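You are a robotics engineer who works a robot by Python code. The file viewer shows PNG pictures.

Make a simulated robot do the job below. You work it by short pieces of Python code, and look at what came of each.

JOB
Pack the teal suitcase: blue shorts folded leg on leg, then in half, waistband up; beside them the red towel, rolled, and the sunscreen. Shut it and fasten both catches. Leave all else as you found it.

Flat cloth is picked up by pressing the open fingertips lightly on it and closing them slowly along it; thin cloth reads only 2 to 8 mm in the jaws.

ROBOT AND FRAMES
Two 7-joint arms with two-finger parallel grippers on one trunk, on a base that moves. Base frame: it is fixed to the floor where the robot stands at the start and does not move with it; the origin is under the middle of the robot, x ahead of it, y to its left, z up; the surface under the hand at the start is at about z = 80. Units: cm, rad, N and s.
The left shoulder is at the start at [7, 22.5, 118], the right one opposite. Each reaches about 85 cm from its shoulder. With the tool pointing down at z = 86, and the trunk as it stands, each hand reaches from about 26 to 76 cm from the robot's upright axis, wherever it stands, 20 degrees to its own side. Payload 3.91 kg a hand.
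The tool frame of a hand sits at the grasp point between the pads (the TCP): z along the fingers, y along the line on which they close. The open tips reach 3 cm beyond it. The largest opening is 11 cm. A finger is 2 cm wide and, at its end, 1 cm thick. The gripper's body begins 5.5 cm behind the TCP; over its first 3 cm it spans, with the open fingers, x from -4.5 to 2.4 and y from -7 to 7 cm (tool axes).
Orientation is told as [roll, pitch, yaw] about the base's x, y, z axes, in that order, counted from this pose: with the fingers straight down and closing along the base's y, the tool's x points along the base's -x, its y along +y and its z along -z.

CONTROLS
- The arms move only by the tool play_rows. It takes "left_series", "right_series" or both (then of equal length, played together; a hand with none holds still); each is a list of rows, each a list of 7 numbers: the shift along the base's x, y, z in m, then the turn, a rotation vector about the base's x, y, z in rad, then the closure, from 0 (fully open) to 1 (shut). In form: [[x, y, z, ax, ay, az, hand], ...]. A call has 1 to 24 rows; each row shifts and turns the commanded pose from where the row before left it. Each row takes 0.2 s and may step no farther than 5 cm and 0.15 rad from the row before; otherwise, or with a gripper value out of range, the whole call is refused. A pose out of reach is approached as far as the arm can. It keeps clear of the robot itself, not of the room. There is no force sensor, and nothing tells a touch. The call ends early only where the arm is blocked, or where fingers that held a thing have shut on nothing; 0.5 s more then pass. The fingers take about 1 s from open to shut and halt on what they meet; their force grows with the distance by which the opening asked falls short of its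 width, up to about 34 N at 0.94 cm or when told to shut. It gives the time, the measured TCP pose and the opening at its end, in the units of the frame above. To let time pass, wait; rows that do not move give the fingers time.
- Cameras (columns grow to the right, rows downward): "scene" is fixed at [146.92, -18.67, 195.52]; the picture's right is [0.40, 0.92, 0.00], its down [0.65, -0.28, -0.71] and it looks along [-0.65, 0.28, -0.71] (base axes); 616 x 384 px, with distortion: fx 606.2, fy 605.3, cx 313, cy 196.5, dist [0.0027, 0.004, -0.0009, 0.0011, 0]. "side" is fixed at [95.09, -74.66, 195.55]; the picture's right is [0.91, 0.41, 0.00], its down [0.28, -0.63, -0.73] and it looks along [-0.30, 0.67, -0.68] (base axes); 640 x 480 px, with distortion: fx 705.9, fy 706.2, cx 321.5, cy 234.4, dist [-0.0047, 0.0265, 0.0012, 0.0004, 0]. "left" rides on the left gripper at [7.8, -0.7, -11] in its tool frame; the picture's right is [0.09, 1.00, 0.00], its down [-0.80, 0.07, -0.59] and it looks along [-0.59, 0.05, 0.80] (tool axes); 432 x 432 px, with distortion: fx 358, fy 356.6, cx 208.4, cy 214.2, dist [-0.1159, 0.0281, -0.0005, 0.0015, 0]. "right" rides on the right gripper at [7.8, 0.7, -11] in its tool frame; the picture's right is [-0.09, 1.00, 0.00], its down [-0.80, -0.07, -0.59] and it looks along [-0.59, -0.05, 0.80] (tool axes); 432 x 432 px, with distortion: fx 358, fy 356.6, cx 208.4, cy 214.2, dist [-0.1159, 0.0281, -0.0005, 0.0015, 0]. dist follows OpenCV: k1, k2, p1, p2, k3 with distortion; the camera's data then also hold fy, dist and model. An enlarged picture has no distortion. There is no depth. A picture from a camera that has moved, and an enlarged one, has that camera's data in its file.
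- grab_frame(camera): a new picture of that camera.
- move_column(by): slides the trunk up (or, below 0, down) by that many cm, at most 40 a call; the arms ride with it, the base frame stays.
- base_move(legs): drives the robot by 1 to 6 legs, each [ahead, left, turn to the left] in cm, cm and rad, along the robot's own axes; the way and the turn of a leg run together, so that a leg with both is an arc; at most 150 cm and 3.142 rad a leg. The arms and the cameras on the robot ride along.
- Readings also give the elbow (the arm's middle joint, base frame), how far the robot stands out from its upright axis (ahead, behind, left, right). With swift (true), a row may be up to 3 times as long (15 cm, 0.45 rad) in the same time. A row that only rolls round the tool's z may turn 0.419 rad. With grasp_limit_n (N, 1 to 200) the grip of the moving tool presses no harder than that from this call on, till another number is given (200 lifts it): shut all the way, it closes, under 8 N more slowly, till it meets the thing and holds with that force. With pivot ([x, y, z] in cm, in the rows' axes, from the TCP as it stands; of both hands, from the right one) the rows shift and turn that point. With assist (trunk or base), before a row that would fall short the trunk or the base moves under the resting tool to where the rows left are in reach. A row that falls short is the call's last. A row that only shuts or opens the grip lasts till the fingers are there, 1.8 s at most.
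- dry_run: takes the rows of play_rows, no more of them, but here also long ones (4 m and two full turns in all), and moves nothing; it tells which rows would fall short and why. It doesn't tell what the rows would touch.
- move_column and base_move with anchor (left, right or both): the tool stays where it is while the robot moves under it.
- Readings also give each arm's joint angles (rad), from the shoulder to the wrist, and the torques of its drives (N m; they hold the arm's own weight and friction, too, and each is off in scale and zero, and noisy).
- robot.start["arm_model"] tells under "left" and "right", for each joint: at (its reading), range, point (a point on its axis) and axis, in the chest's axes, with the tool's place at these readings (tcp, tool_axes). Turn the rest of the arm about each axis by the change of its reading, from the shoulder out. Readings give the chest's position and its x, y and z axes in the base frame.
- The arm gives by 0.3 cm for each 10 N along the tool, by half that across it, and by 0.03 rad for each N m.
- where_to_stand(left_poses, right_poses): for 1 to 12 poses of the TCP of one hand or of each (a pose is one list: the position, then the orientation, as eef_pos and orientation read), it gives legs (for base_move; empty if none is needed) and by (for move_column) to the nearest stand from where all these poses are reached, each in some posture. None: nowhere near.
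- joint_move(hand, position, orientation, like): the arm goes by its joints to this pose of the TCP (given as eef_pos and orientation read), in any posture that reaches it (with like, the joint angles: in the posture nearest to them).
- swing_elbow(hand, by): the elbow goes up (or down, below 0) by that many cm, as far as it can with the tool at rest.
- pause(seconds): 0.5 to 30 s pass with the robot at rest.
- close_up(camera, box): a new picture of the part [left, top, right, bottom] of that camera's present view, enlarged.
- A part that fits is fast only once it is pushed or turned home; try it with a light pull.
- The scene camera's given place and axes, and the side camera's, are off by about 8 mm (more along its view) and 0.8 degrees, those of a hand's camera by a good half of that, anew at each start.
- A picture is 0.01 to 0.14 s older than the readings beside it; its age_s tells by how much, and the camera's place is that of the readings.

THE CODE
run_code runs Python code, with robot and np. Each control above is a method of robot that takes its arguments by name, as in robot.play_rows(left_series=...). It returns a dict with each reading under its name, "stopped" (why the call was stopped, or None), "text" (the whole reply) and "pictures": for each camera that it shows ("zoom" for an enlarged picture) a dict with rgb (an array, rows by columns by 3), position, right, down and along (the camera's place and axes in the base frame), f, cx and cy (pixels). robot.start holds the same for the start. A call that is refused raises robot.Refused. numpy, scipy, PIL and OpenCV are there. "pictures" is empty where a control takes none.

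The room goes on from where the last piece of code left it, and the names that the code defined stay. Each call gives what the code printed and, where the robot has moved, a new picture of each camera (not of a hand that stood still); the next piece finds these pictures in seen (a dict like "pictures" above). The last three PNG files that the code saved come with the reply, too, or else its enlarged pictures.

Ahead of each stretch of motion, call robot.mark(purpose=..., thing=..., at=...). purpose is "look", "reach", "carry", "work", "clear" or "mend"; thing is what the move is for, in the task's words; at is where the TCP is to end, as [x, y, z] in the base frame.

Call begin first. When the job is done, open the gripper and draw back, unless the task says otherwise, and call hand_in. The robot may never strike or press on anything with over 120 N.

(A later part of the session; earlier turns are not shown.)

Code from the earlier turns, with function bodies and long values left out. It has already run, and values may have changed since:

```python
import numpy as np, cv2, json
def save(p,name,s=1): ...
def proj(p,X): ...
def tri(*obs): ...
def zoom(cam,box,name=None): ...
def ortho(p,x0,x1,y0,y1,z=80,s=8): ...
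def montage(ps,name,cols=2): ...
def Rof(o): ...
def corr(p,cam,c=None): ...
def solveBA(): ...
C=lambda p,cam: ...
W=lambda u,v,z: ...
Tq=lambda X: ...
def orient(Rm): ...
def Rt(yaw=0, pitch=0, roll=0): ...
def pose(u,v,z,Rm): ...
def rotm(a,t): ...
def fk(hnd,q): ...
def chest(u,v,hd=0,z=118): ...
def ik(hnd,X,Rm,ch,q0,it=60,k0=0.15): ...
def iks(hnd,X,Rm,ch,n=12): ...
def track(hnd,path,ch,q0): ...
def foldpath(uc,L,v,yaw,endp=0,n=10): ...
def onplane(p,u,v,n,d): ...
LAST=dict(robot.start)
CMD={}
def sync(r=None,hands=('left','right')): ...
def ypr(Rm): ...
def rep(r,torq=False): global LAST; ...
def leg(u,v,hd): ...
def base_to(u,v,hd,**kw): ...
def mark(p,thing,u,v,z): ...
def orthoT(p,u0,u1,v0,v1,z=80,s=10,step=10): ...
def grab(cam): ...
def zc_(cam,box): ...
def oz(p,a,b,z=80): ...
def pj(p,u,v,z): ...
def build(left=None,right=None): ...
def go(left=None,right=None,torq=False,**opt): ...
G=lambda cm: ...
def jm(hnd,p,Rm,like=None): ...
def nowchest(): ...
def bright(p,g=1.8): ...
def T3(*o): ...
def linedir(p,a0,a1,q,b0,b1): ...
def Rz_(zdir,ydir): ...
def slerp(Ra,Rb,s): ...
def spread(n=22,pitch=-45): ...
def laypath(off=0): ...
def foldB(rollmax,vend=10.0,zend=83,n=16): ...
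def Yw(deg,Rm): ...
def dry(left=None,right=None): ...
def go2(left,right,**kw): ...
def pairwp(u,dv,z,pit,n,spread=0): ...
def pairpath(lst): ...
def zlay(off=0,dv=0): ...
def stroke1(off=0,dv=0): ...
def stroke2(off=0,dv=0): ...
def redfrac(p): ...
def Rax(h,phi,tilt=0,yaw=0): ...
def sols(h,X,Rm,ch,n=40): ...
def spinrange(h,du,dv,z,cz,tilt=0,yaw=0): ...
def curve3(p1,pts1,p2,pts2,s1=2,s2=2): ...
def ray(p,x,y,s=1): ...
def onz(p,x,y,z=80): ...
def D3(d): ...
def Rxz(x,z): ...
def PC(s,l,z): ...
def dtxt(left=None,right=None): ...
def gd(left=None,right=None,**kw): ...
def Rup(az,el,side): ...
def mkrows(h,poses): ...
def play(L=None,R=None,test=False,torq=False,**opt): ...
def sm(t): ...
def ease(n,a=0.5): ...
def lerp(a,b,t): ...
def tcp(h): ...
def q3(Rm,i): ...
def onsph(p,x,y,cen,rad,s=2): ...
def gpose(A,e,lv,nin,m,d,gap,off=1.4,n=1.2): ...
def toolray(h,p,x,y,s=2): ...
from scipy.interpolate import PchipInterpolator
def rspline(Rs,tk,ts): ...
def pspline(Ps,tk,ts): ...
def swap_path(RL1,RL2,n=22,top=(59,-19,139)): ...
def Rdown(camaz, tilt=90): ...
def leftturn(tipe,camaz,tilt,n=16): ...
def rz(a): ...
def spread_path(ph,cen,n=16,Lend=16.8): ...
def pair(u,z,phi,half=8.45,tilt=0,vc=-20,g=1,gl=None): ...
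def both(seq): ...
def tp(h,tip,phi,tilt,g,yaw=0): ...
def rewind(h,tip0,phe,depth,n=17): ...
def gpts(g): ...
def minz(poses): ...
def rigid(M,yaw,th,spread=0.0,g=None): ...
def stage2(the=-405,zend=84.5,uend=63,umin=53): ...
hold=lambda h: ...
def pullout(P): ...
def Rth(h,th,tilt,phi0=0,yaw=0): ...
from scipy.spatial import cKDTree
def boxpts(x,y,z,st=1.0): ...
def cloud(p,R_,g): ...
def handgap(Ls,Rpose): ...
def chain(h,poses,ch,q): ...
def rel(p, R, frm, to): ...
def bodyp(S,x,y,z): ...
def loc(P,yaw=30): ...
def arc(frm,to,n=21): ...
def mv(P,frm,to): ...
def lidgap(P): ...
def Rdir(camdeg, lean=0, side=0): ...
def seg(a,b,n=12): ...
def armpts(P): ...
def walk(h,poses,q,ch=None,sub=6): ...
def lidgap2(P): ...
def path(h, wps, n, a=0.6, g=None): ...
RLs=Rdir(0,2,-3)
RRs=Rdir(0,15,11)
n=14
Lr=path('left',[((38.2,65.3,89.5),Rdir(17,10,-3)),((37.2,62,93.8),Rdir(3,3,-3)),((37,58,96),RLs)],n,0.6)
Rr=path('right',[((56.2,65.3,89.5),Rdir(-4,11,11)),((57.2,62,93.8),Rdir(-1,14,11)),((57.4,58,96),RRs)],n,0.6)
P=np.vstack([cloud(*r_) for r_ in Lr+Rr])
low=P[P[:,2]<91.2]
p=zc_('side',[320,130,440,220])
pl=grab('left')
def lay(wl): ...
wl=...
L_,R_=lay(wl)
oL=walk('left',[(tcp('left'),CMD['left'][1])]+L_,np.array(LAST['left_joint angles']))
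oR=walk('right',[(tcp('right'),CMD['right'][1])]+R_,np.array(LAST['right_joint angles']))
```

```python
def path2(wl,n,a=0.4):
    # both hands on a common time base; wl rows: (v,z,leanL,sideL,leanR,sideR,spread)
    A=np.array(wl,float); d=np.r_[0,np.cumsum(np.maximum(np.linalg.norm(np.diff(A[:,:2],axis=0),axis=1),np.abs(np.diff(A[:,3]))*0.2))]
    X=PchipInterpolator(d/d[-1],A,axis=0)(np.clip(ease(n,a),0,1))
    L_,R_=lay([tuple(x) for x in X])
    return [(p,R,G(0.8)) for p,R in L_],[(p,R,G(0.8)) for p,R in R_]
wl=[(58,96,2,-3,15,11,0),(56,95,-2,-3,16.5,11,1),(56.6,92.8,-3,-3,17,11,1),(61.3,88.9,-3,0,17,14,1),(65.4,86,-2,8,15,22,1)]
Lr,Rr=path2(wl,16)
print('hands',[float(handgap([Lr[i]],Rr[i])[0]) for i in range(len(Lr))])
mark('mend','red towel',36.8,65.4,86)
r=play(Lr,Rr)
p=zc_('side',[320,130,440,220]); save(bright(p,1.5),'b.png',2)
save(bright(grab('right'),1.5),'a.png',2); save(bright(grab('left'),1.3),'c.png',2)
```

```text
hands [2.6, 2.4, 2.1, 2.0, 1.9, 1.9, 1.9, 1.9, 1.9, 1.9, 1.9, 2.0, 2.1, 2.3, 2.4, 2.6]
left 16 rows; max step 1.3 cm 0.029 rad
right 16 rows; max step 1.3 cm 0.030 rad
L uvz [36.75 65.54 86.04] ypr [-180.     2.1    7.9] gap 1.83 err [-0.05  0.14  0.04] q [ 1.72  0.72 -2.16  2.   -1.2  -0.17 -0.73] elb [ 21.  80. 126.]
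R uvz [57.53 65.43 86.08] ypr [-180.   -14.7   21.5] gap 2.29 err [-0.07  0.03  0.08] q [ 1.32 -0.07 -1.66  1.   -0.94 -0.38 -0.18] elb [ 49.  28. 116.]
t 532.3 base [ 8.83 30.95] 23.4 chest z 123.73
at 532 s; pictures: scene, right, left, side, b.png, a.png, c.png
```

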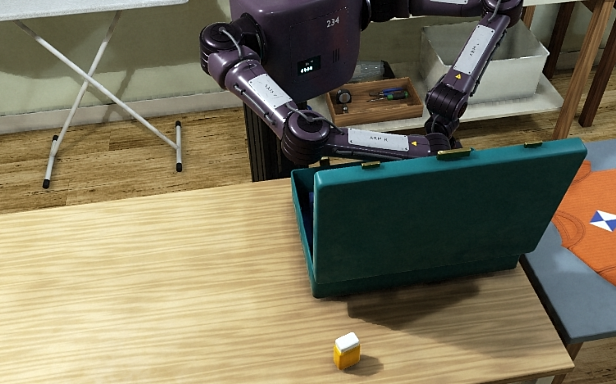

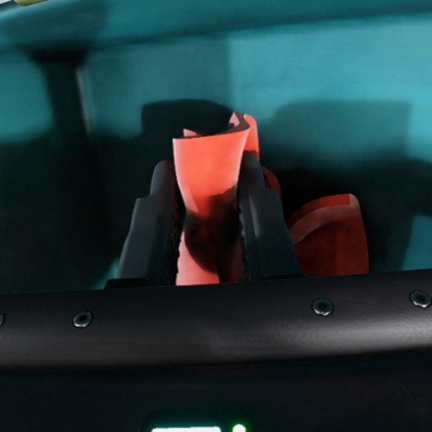

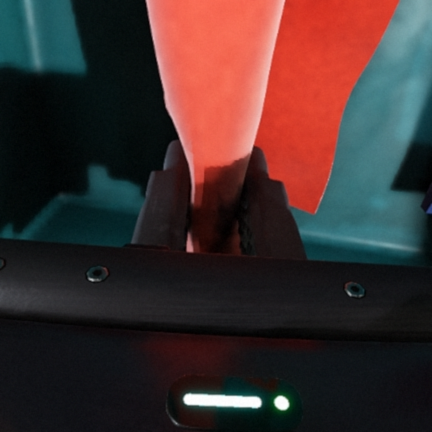

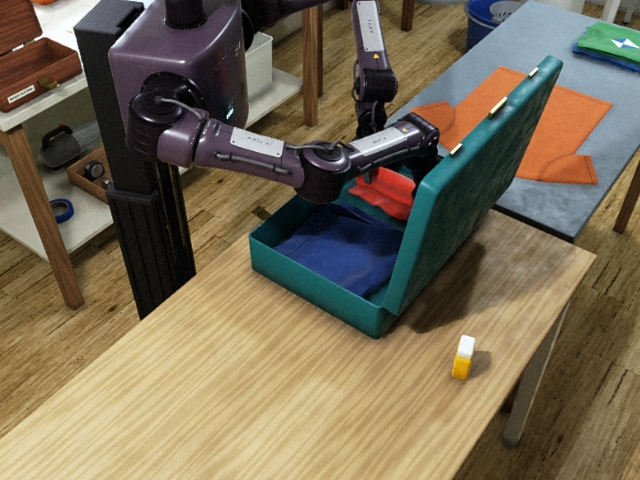

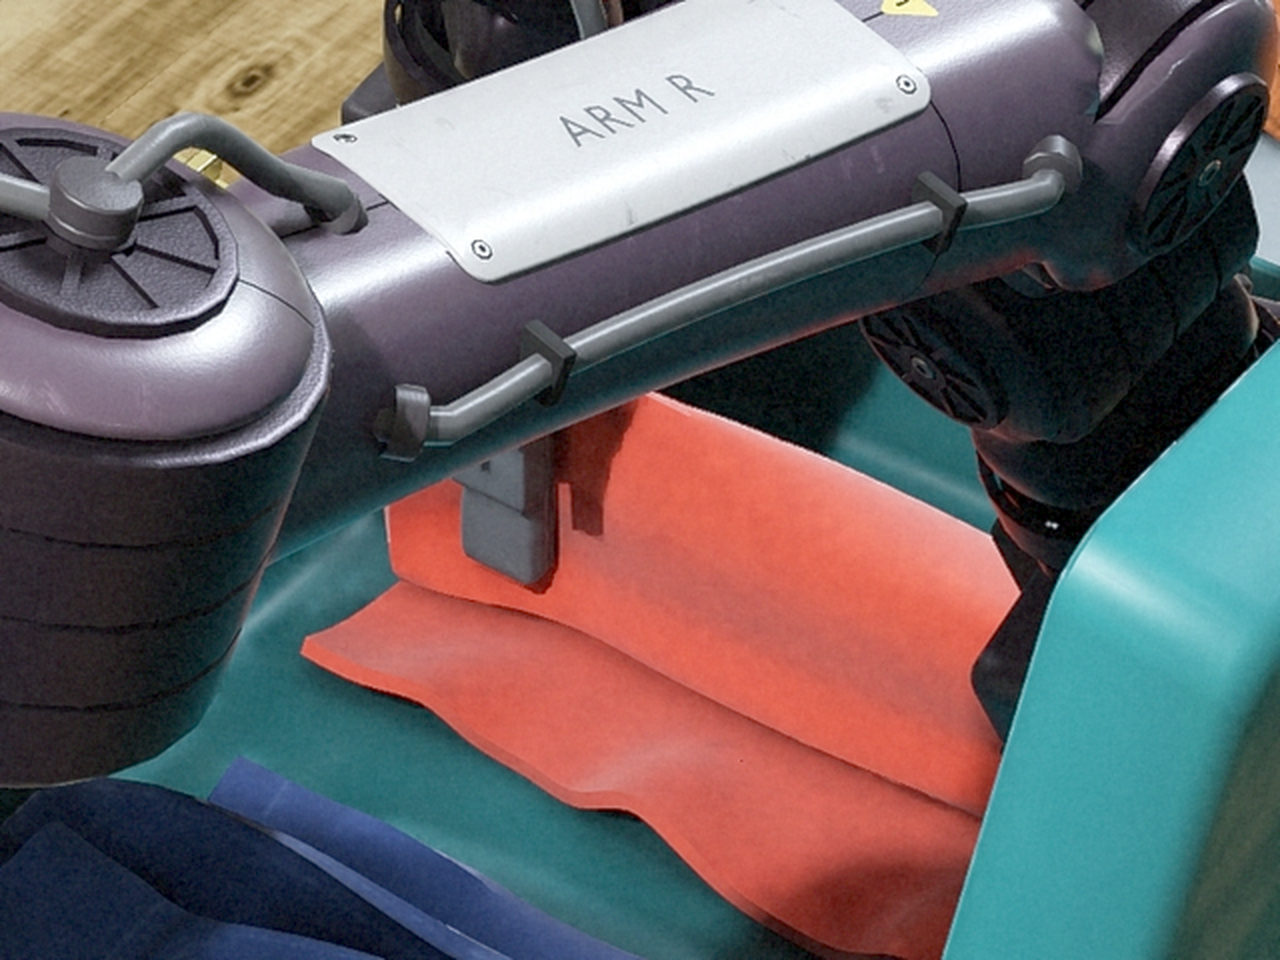

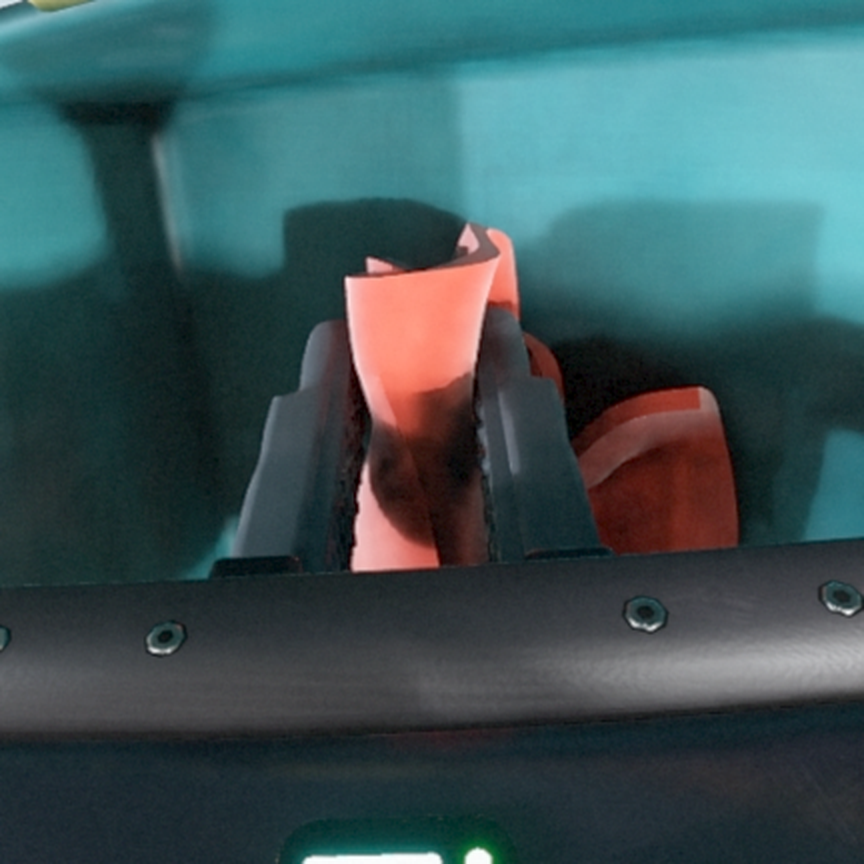

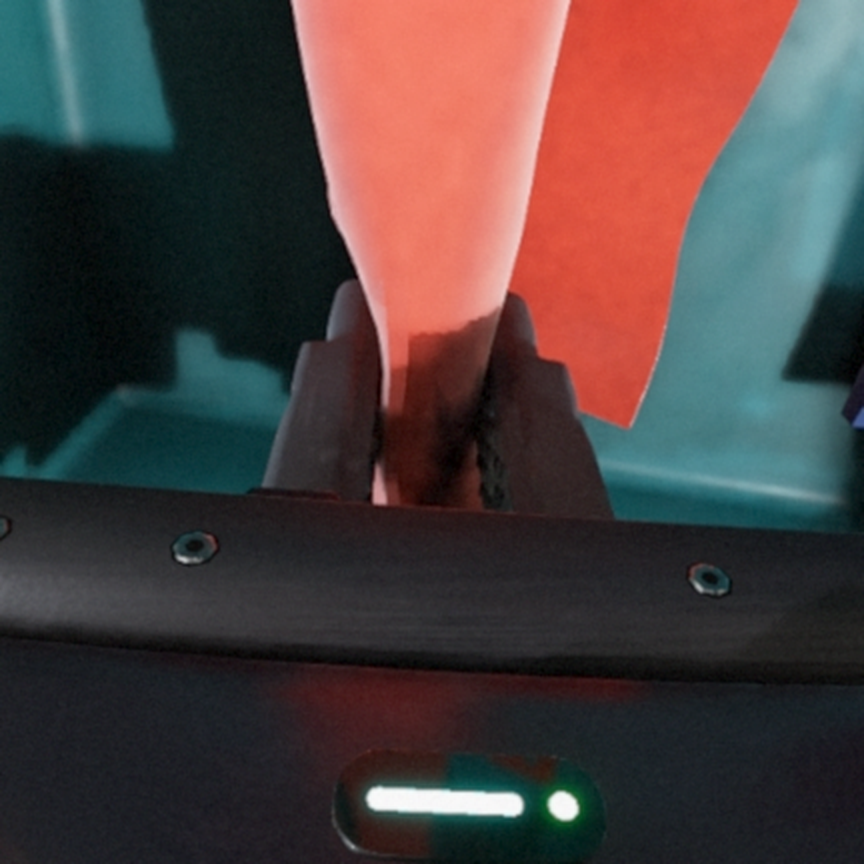

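```python
wl=[(65.4,86,-2,8,15,22,1),(64.7,85.4,-1,18,15,31,1),(63.2,85.3,0,30,15,40,1)]
Lr,Rr=path2(wl,7,0.3)
pL,RLx,_=Lr[-1]; pR,RRx,_=Rr[-1]
eL=np.array([36.9,60.8,86.8]); eR=np.array([57.5,60.1,87.3])
for f,g in ((0.2,2.2),(0.45,3.6),(0.7,5.2),(0.9,6.8),(1,8)):
    Lr.append((pL+(eL-pL)*f,RLx,G(g))); Rr.append((pR+(eR-pR)*f,RRx,G(g+0.2)))
for k,f in enumerate(ease(6,0.6)):
    Lr.append((eL+np.array([0,-1.5,7.5])*f,Rdir(0,0,30-14*f*f),G(8))); Rr.append((eR+np.array([-0.5,-2,7.5])*f,Rdir(0,15,40-10*f*f),G(8.2)))
print('hands',[float(handgap([Lr[i]],Rr[i])[0]) for i in range(len(Lr))])
print('min z L',[round(float(cloud(*r_)[:,2].min()),1) for r_ in Lr]); print('min z R',[round(float(cloud(*r_)[:,2].min()),1) for r_ in Rr])
P=np.vstack([cloud(*r_) for r_ in Lr+Rr]); low=P[P[:,2]<91.2]; print('below rim: v max',low[:,1].max(),'u',low[:,0].min(),low[:,0].max())
ov=P[P[:,1]<56.5]; print('over shorts min z',ov[:,2].min())
print('lid',min(lidgap2(cloud(*r_)) for r_ in Rr))
play(Lr,Rr,test=True)
```

```text
hands [2.6, 2.6, 2.7, 2.7, 2.8, 2.8, 2.8, 2.8, 2.8, 2.8, 2.9, 2.9, 2.9, 2.8, 2.8, 2.7, 2.6, 2.5]
min z L [82.4, 82.1, 81.9, 81.8, 81.7, 81.6, 81.6, 81.6, 81.6, 81.6, 81.5, 81.3, 82.1, 83.5, 85.3, 87.1, 88.7, 89.8]
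min z R [82.0, 81.8, 81.6, 81.5, 81.5, 81.5, 81.5, 81.4, 81.4, 81.4, 81.3, 81.1, 81.9, 83.3, 85.0, 86.7, 88.2, 89.1]
below rim: v max 68.57418706021639 u 32.3 59.342382961596634
over shorts min z 82.66183686384315
lid 0.6730767301922774
left 18 rows; max step 1.6 cm 0.070 rad
right 18 rows; max step 1.6 cm 0.053 rad
every row is in reach
at 532 s; pictures: scene, side
```

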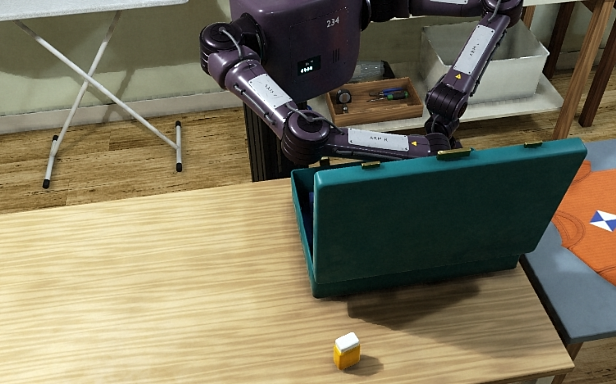

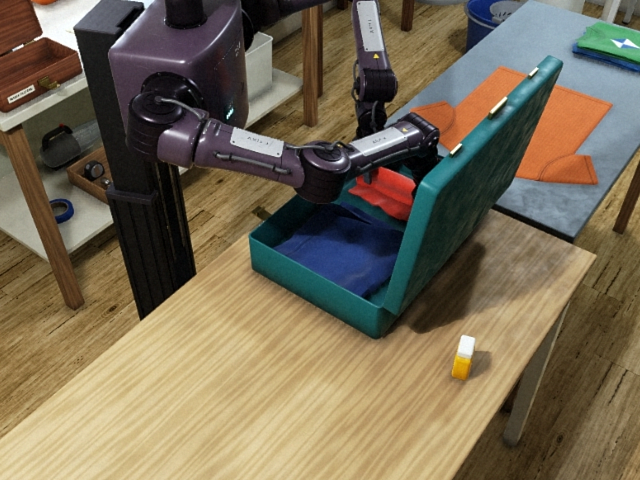

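```python
up=np.array([0,0,0.3])
Lr=[(p+up*min(1,(i+1)/4),R,g) for i,(p,R,g) in enumerate(Lr)]; Rr=[(p+up*min(1,(i+1)/4),R,g) for i,(p,R,g) in enumerate(Rr)]
mark('mend','red towel',*Lr[11][0])
r=play(Lr[:12],Rr[:12])
p=zc_('side',[320,130,440,220]); save(bright(p,1.5),'b.png',2)
save(bright(grab('right'),1.5),'a.png',2); save(bright(grab('left'),1.3),'c.png',2)
```

```text
left 12 rows; max step 0.7 cm 0.063 rad
right 12 rows; max step 0.9 cm 0.053 rad
L uvz [36.82 60.87 87.15] ypr [-179.8   -0.1   29.9] gap 8.0 err [-0.08  0.07  0.05] q [ 1.82  0.13 -2.32  2.02 -1.34 -0.15 -0.15] elb [ 32.  68. 130.]
R uvz [57.5  60.13 87.65] ypr [179.9 -15.   39.7] gap 8.15 err [-0.    0.03  0.05] q [ 1.26  0.36 -1.7   1.51 -0.55 -0.45 -0.22] elb [ 53.  15. 115.]
t 536.0 base [ 8.83 30.95] 23.4 chest z 123.61
at 536 s; pictures: scene, right, left, side, b.png, a.png, c.png
```

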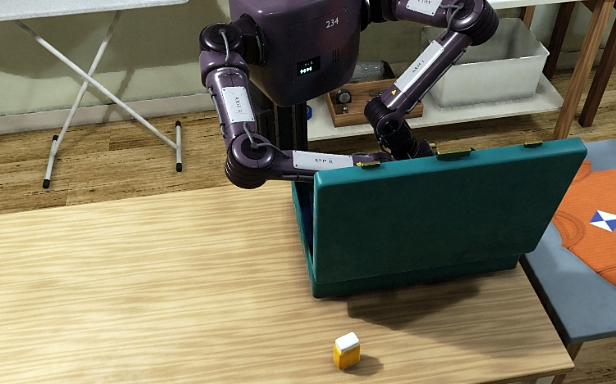

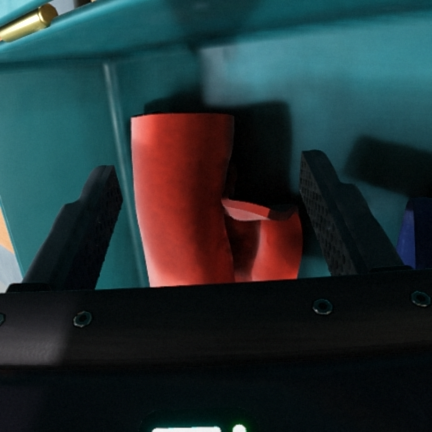

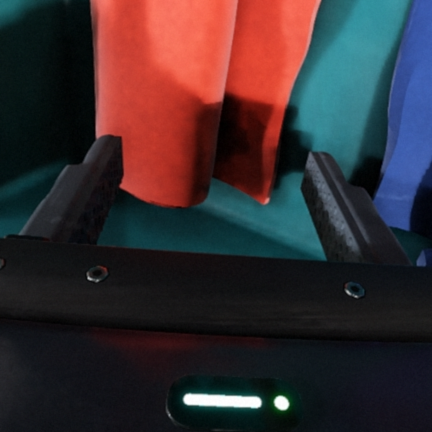

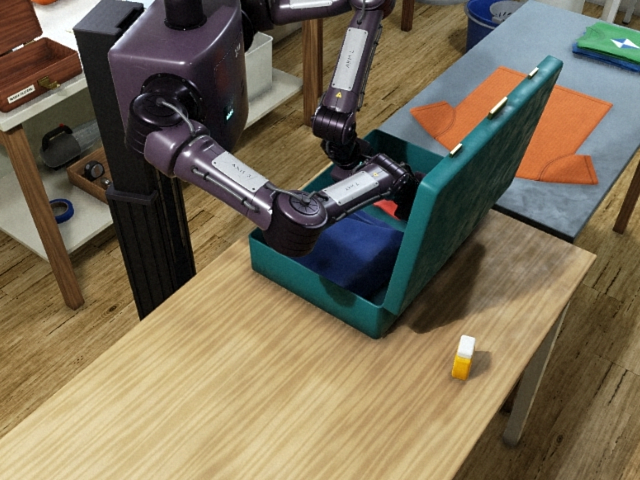

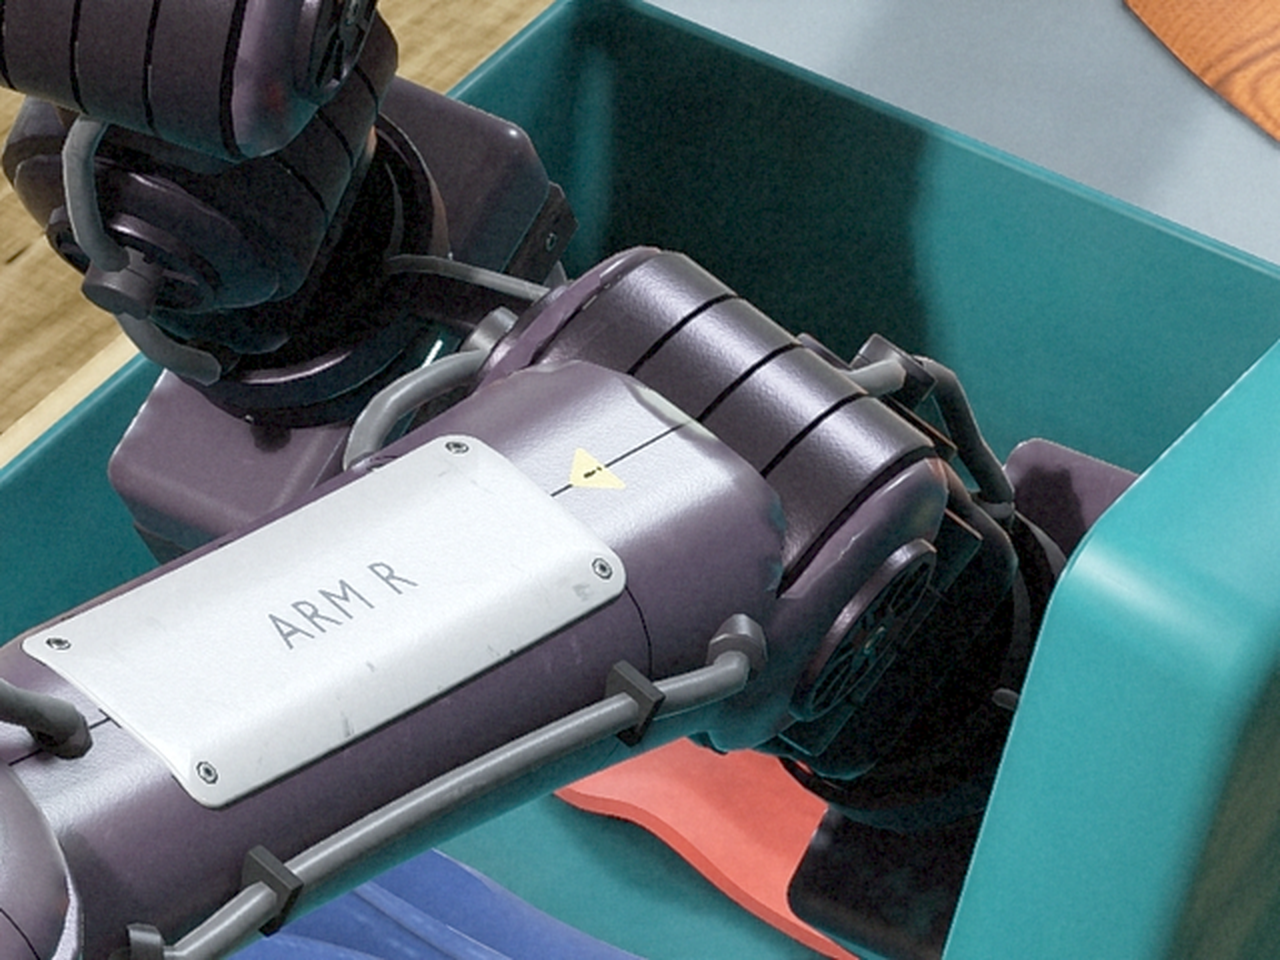

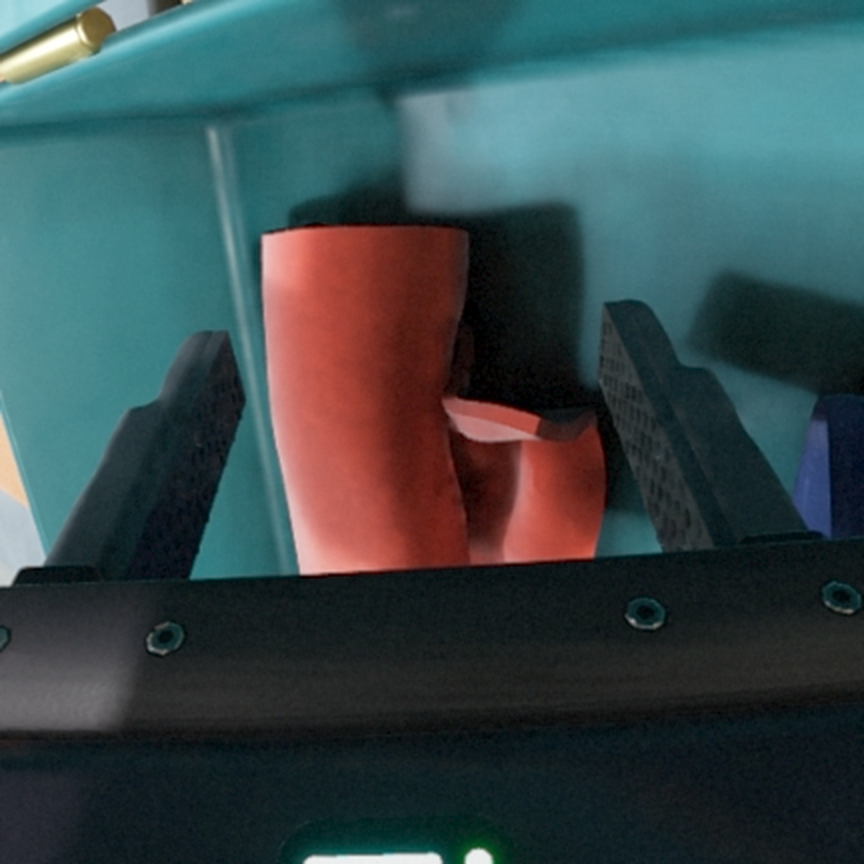

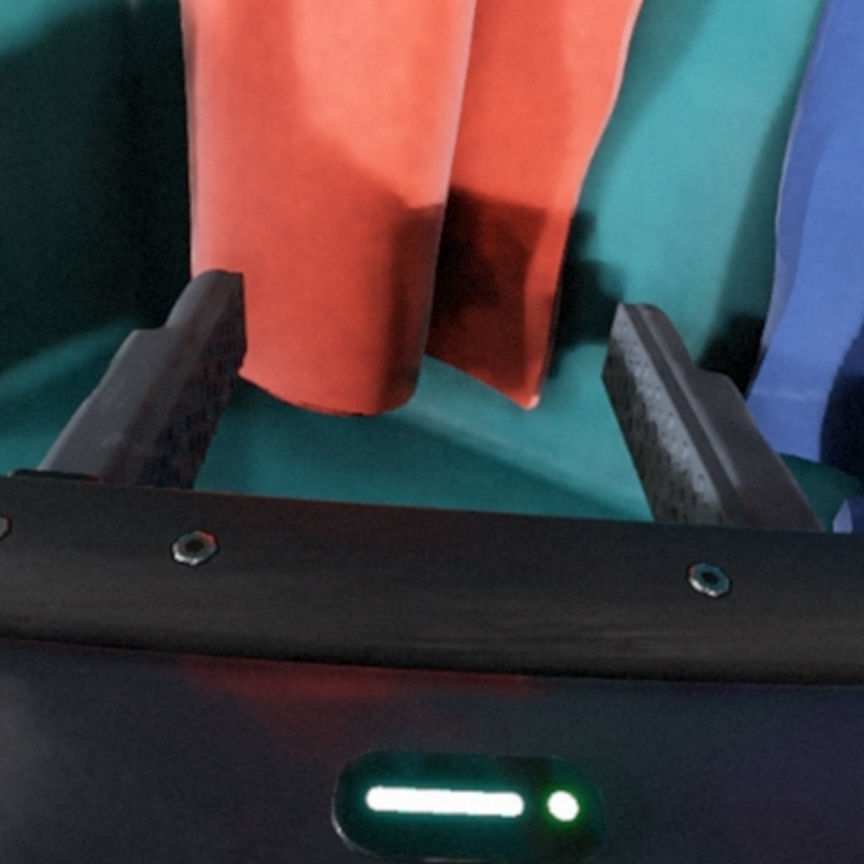

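```python
pr=grab('right'); pl=grab('left')
for nm,(x,y) in [('end +v',(262,236)),('end -v',(468,234)),('+v',(300,575)),('-v',(468,560)),('flap corner',(596,410)),('flap',(600,540)),('shorts',(795,500))]:
    print('R',nm,[np.round(oz(pr,x/2,y/2,z),1) for z in (81,82.5,84,85.5)])
for nm,(x,y) in [('+v',(190,270)),('+v b',(182,10)),('end',(330,415)),('-v end',(416,390)),('-v b',(474,10)),('flap corner',(536,407)),('flap',(590,160)),('flap b',(640,5)),('shorts',(775,250))]:
    print('L',nm,[np.round(oz(pl,x/2,y/2,z),1) for z in (81,82.5,84,85.5)])
print('cams',Tq(pr['position']),Tq(pl['position']))
p=zc_('right',[120,100,320,300]); save(bright(p,1.7),'a.png',2)
p=zc_('left',[90,60,290,260]); save(bright(p,1.3),'b.png',2)
```

```text
R end +v [array([59.9, 73. , 81. ]), array([60.2, 70.9, 82.5]), array([60.4, 68.9, 84. ]), array([60.6, 66.9, 85.5])]
R end -v [array([60. , 63.7, 81. ]), array([60.3, 62.6, 82.5]), array([60.5, 61.4, 84. ]), array([60.7, 60.3, 85.5])]
R +v [array([45.2, 74.1, 81. ]), array([46.8, 72. , 82.5]), array([48.5, 69.9, 84. ]), array([50.1, 67.8, 85.5])]
R -v [array([49.4, 64.5, 81. ]), array([50.6, 63.3, 82.5]), array([51.8, 62.1, 84. ]), array([53. , 60.9, 85.5])]
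R flap corner [array([55.6, 59.9, 81. ]), array([56.2, 59.1, 82.5]), array([56.8, 58.3, 84. ]), array([57.5, 57.5, 85.5])]
R flap [array([51.7, 59.7, 81. ]), array([52.7, 59. , 82.5]), array([53.7, 58.2, 84. ]), array([54.7, 57.4, 85.5])]
R shorts [array([54.3, 54.8, 81. ]), array([55. , 54.5, 82.5]), array([55.8, 54.2, 84. ]), array([56.5, 53.9, 85.5])]
L +v [array([33.8, 73.5, 81. ]), array([34.8, 71.9, 82.5]), array([35.8, 70.3, 84. ]), array([36.7, 68.6, 85.5])]
L +v b [array([42., 73., 81.]), array([42.2, 71.4, 82.5]), array([42.4, 69.8, 84. ]), array([42.6, 68.3, 85.5])]
L end [array([30.3, 67.5, 81. ]), array([31.6, 66.4, 82.5]), array([32.9, 65.4, 84. ]), array([34.2, 64.3, 85.5])]
L -v end [array([32.5, 64.4, 81. ]), array([33.6, 63.6, 82.5]), array([34.7, 62.8, 84. ]), array([35.8, 62.1, 85.5])]
L -v b [array([42.9, 63.9, 81. ]), array([43. , 63.2, 82.5]), array([43.2, 62.5, 84. ]), array([43.3, 61.7, 85.5])]
L flap corner [array([33.5, 60.6, 81. ]), array([34.5, 60.2, 82.5]), array([35.5, 59.8, 84. ]), array([36.5, 59.4, 85.5])]
L flap [array([40.2, 60.6, 81. ]), array([40.6, 60.2, 82.5]), array([41. , 59.8, 84. ]), array([41.4, 59.4, 85.5])]
L flap b [array([43.5, 60.3, 81. ]), array([43.6, 59.9, 82.5]), array([43.6, 59.5, 84. ]), array([43.7, 59.1, 85.5])]
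L shorts [array([39.4, 56.3, 81. ]), array([39.8, 56.3, 82.5]), array([40.3, 56.3, 84. ]), array([40.8, 56.2, 85.5])]
cams [62.33 51.57 96.9 ] [44.28 56.14 97.09]
at 536 s; pictures: a.png, b.png
```

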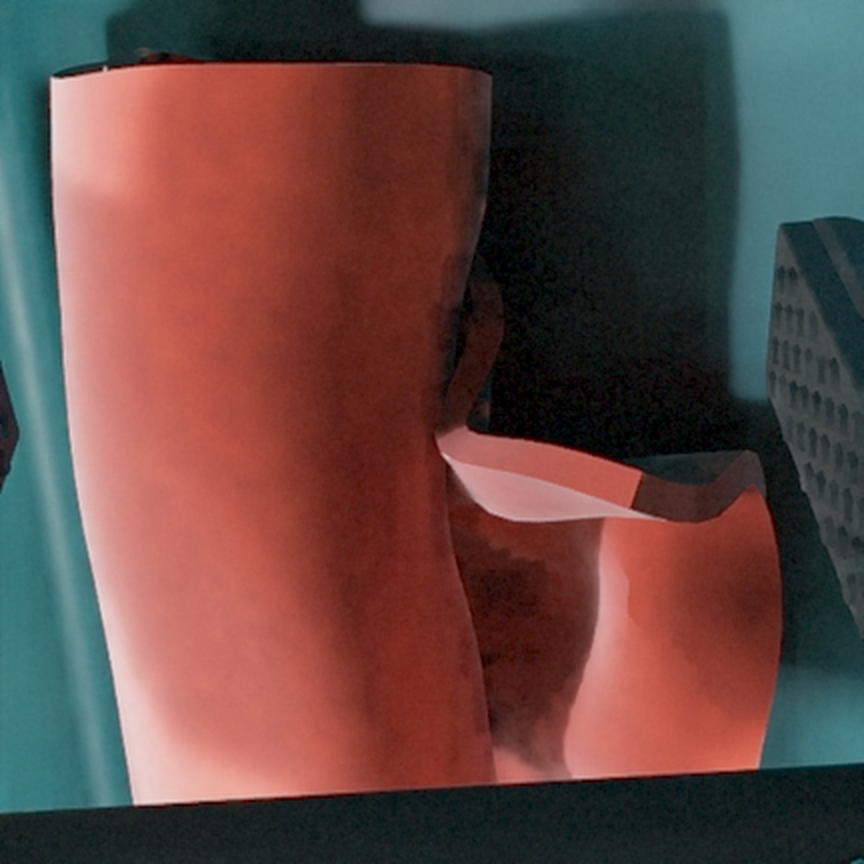

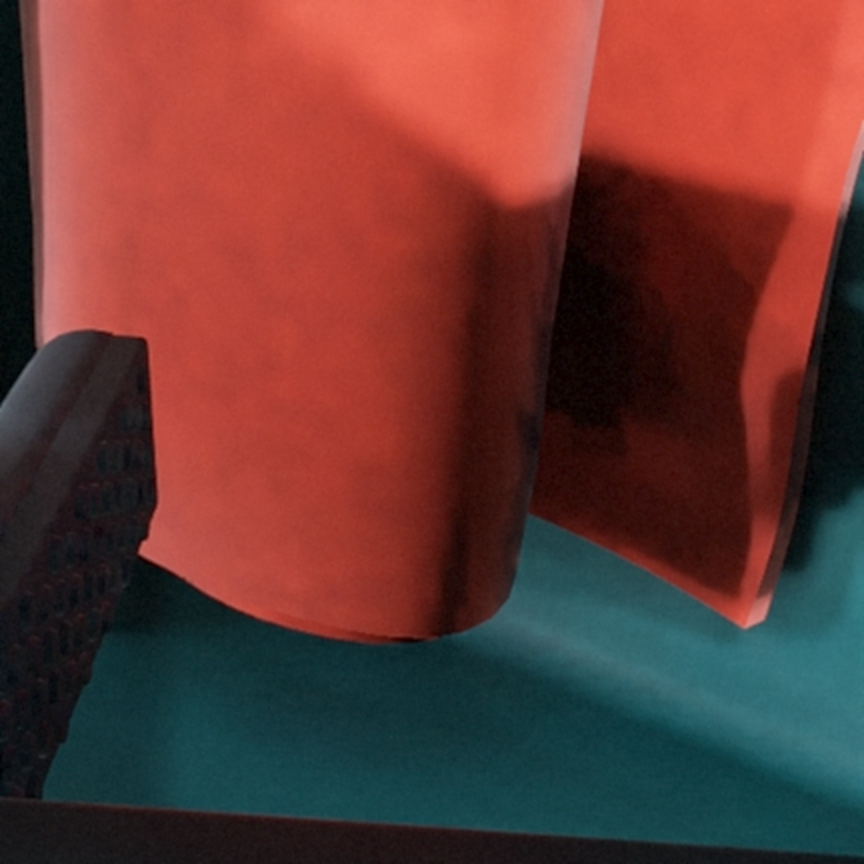

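```python
def seq2(wl,ns):
    # wl rows: (vL,zL,sideL,vR,zR,sideR,gap)
    A=np.array(wl,float); tk=np.r_[0,np.cumsum(ns)]
    X=PchipInterpolator(tk,A,axis=0)(np.arange(1,tk[-1]+1))
    return [((37.0,x[0],x[1]),Rdir(0,0,x[2]),G(x[6])) for x in X],[((57.2,x[3],x[4]),Rdir(0,15,x[5]),G(x[6])) for x in X]
wl=[(60.8,87.1,30,60.1,87.6,40,8),(62.0,90.8,25,61.3,91.2,35,5),(65.8,91.2,20,65.0,91.4,30,1.4),(67.2,88.6,20,66.4,88.8,30,1.4),(66.2,87.7,20,65.4,87.85,30,1.4),(61.2,87.7,20,60.6,87.85,30,1.4),(60.6,90.5,20,60.0,90.7,30,1.4),(60.4,94,20,59.5,94.5,30,1.4)]
Lr,Rr=seq2(wl,[3,3,2,1,6,2,2])
for a,b in zip(Lr,Rr):
    ca,cb=cloud(*a),cloud(*b)
    def top(c): 
        m=(c[:,1]>62.3)&(c[:,1]<69.7); return c[m,2].min() if m.any() else 99
    print(np.round(a[0],1),'gap %.1f'%(11*(1-a[2])),'over roll L %.1f R %.1f'%(top(ca),top(cb)),handgap([a],b),'lid %.1f'%lidgap2(cb))
play(Lr,Rr,test=True)
```

```text
[37.  61.  88.8] gap 7.1 over roll L 87.8 R 89.0 [2.5] lid 1.6
[37.  61.4 90.1] gap 6.1 over roll L 88.8 R 89.9 [2.5] lid 1.8
[37.  62.  90.8] gap 5.0 over roll L 89.1 R 90.0 [2.5] lid 1.9
[37.  63.1 91. ] gap 3.6 over roll L 87.5 R 87.7 [2.5] lid 2.0
[37.  64.6 91.1] gap 2.1 over roll L 87.3 R 87.2 [2.5] lid 2.1
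[37.  65.8 91.2] gap 1.4 over roll L 87.5 R 87.4 [2.5] lid 2.1
[37.  66.7 90.2] gap 1.4 over roll L 86.5 R 86.4 [2.5] lid 1.9
[37.  67.2 88.6] gap 1.4 over roll L 84.9 R 84.8 [2.5] lid 1.7
[37.  66.2 87.7] gap 1.4 over roll L 84.0 R 83.9 [2.5] lid 1.6
[37.  65.2 87.7] gap 1.4 over roll L 84.0 R 83.9 [2.5] lid 1.6
[37.  64.3 87.7] gap 1.4 over roll L 84.0 R 83.9 [2.4] lid 1.6
[37.  63.3 87.7] gap 1.4 over roll L 84.6 R 84.8 [2.4] lid 1.6
[37.  62.4 87.7] gap 1.4 over roll L 84.6 R 84.8 [2.4] lid 1.6
[37.  61.7 87.7] gap 1.4 over roll L 85.1 R 85.5 [2.4] lid 1.6
[37.  61.2 87.7] gap 1.4 over roll L 85.1 R 85.5 [2.4] lid 1.6
[37.  60.8 88.7] gap 1.4 over roll L 86.1 R 86.5 [2.4] lid 1.7
[37.  60.6 90.5] gap 1.4 over roll L 88.5 R 89.2 [2.4] lid 2.0
[37.  60.5 92.2] gap 1.4 over roll L 90.2 R 91.0 [2.5] lid 2.2
[37.  60.4 94. ] gap 1.4 over roll L 92.0 R 93.0 [2.6] lid 2.5
left 19 rows; max step 1.8 cm 0.036 rad
right 19 rows; max step 2.0 cm 0.036 rad
every row is in reach
at 536 s; pictures: scene, side
```

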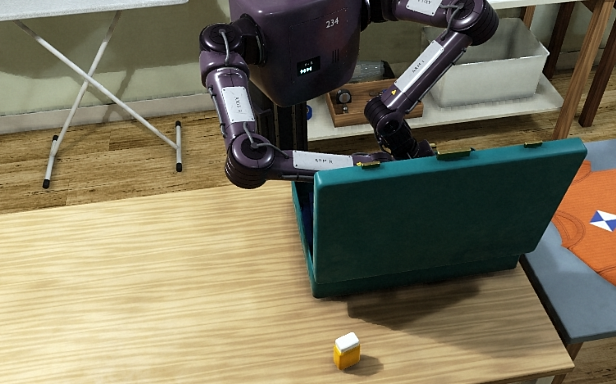

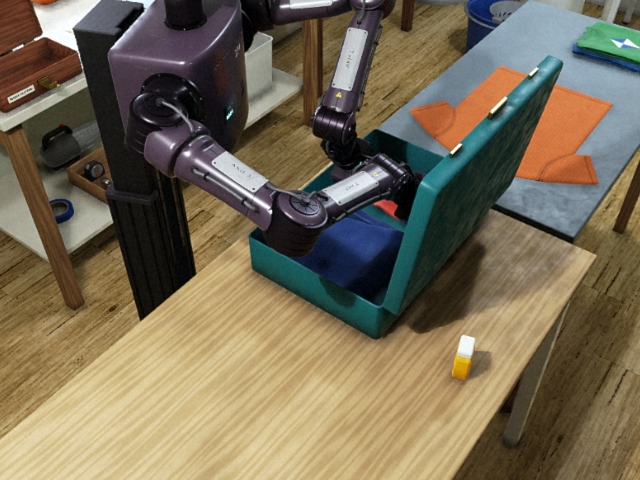

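```python
mark('mend','red towel',37,61.2,87.7)
pl0=pl; pr0=pr
r=play(Lr[:6],Rr[:6],grasp_limit_n=200)
pr=grab('right'); pl=grab('left')
save(bright(pr,1.5),'a.png',2); save(bright(pl,1.3),'c.png',2)
print('cams',Tq(pr['position']),Tq(pl['position']))
```

```text
left 6 rows; max step 1.7 cm 0.036 rad
right 6 rows; max step 1.7 cm 0.036 rad
L uvz [36.93 65.84 91.2 ] ypr [-180.     0.1   19.9] gap 1.43 err [-0.07  0.04  0.  ] q [ 2.    0.49 -2.33  2.13 -1.23 -0.11 -0.46] elb [ 24.  76. 134.]
R uvz [57.3  65.11 91.41] ypr [-180.   -14.8   30. ] gap 1.36 err [0.1  0.11 0.01] q [ 1.37  0.09 -1.61  1.26 -0.89 -0.41 -0.1 ] elb [ 51.  23. 118.]
t 537.9 base [ 8.82 30.95] 23.4 chest z 123.61
cams [ 62.16  58.26 101.97] [ 44.44  62.91 101.76]
at 538 s; pictures: scene, right, left, side, a.png, c.png
```

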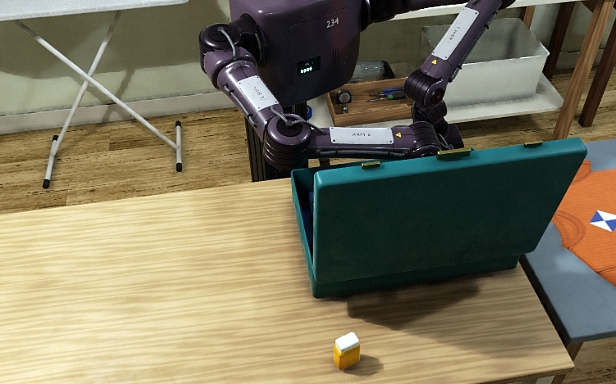

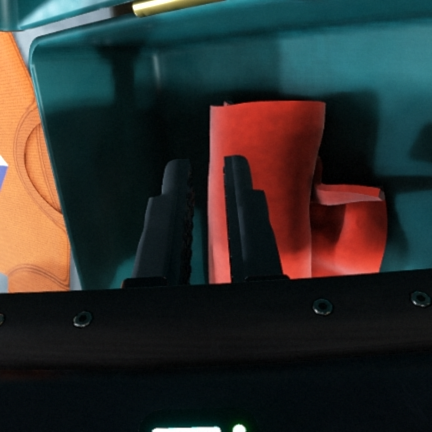

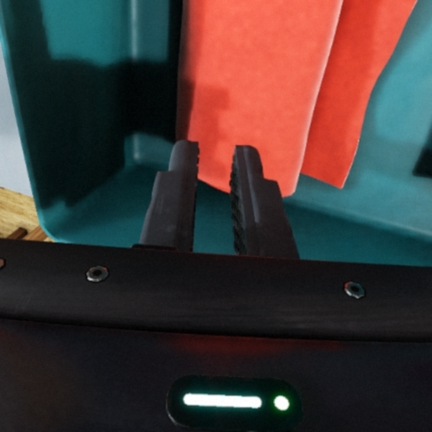

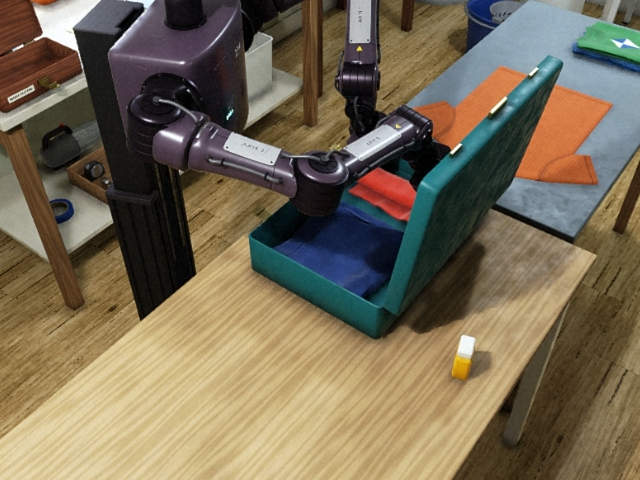

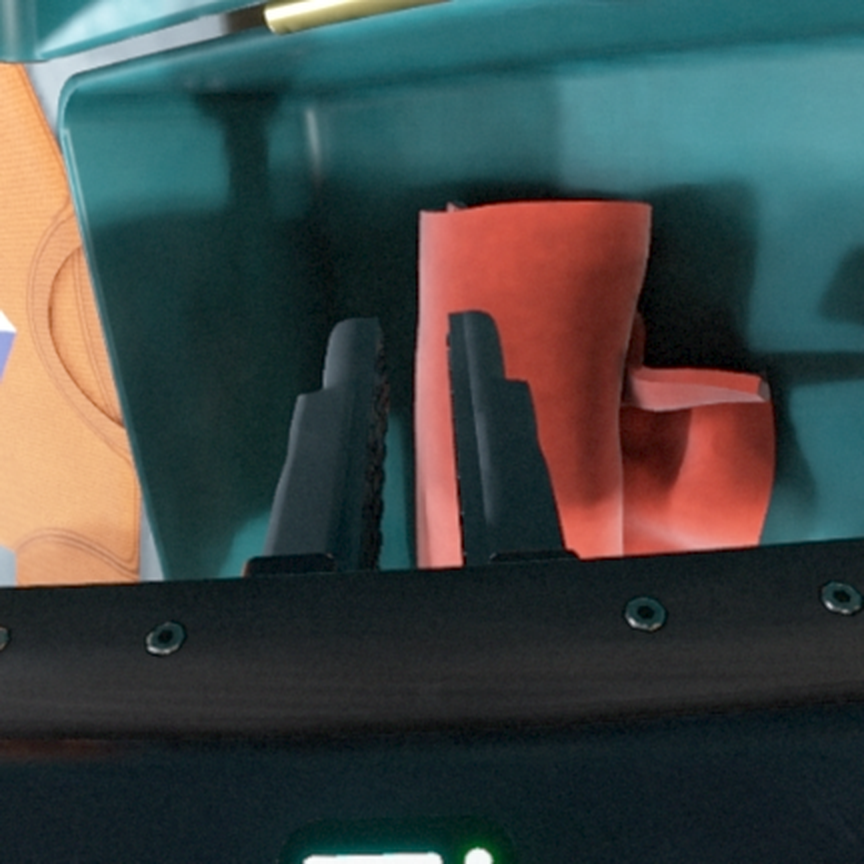

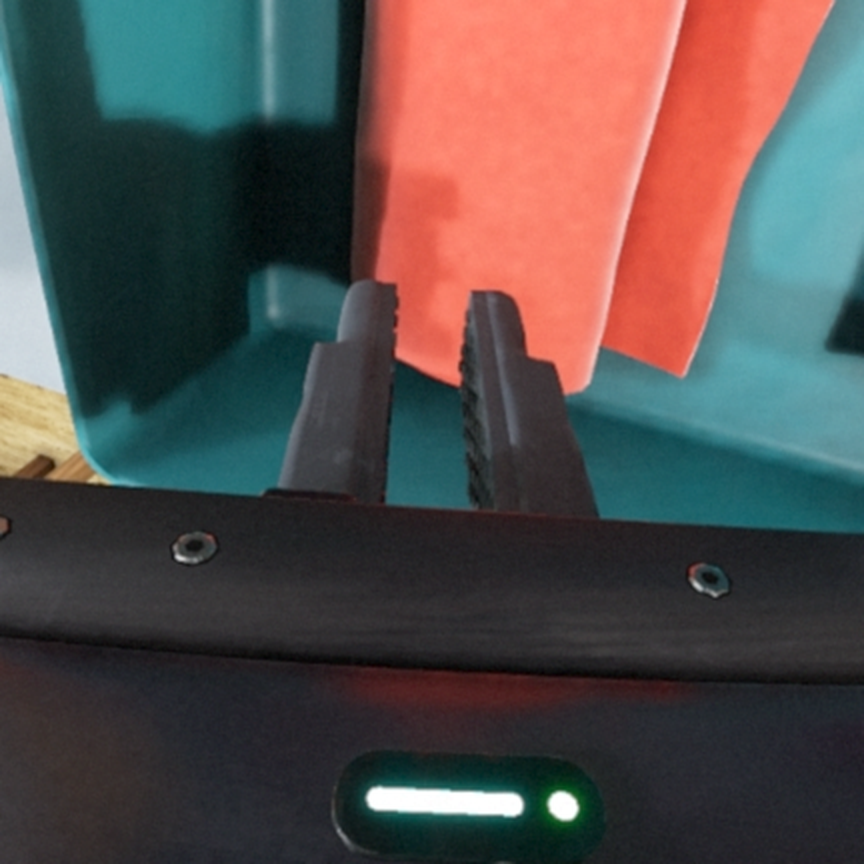

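```python
print('far +v',T3((pr0,262,236,2),(pr,419,212,2)))
print('far -v',T3((pr0,468,234,2),(pr,651,205,2)))
print('far flap corner',T3((pr0,596,410,2),(pr,765,378,2)))
print('near -v',T3((pl0,416,390,2),(pl,588,385,2)))
print('near flap',T3((pl0,536,407,2),(pl,685,377,2)))
def vz(p,x,y):
    a=oz(p,x/2,y/2,82);b=oz(p,x/2,y/2,86); return a,b
def cross(l1,l2):
    (a,b),(c,d)=l1,l2; t=(c[1]-a[1])/((b[1]-a[1])-(d[1]-c[1])); return np.round(a+(b-a)*t,1)
print('near +v silhouettes meet',cross(vz(pl0,187,140),vz(pl,357,140)))
print('near -v silhouettes meet',cross(vz(pl0,455,140),vz(pl,645,160)))
print('far +v',cross(vz(pr0,268,380),vz(pr,416,340)))
print('far -v',cross(vz(pr0,447,380),vz(pr,630,340)))
```

```text
far +v (array([60.36, 69.44, 83.62]), [0.02, 0.02])
far -v (array([60.18, 63.24, 81.66]), [0.05, 0.05])
far flap corner (array([55.31, 60.08, 80.62]), [0.08, 0.08])
near -v (array([33.54, 63.46, 82.78]), [0.25, 0.25])
near flap (array([33.44, 60.62, 81.  ]), [0.05, 0.05])
near +v silhouettes meet [38.9 71.2 82.8]
near -v silhouettes meet [40.3 63.4 82.2]
far +v [55.9 69.6 84.1]
far -v [56.3 63.5 82.6]
at 538 s; pictures: none, as the robot has not moved
```

```python
wl=[(65.8,91.2,20,65.0,91.4,30,1.4),(68.3,88.3,20,67.2,88.7,30,1.4),(67.6,86.95,20,66.5,87.5,30,1.4),(61.8,86.95,20,60.9,87.5,30,1.4),(61.3,90,20,60.3,90.3,30,1.4),(61,94,20,59.5,94.5,30,1.4)]
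Lr,Rr=seq2(wl,[3,2,7,2,2])
print([float(handgap([a],b)[0]) for a,b in zip(Lr,Rr)],min(lidgap2(cloud(*b)) for b in Rr))
r=play(Lr,Rr)
pr=grab('right'); pl=grab('left')
save(bright(pr,1.5),'a.png',2); save(bright(pl,1.3),'c.png',2)
p=zc_('side',[320,130,440,220]); save(bright(p,1.5),'b.png',2)
```

```text
[2.5, 2.6, 2.6, 2.6, 2.6, 2.6, 2.6, 2.6, 2.6, 2.6, 2.6, 2.6, 2.6, 2.6, 2.6, 2.7] 1.5604035933747613
left 16 rows; max step 2.1 cm 0.000 rad
right 16 rows; max step 2.3 cm 0.000 rad
L uvz [36.96 61.09 94.03] ypr [-180.     0.1   19.9] gap 1.43 err [-0.04  0.09  0.03] q [ 2.03  0.39 -2.21  2.18 -1.3  -0.   -0.3 ] elb [ 26.  73. 135.]
R uvz [57.19 59.6  94.54] ypr [-180.   -14.8   30. ] gap 1.36 err [-0.01  0.1   0.04] q [ 1.42  0.29 -1.58  1.52 -0.97 -0.42 -0.02] elb [ 53.  18. 119.]
t 542.2 base [ 8.82 30.95] 23.4 chest z 123.63
at 542 s; pictures: scene, right, left, side, a.png, c.png, b.png
```

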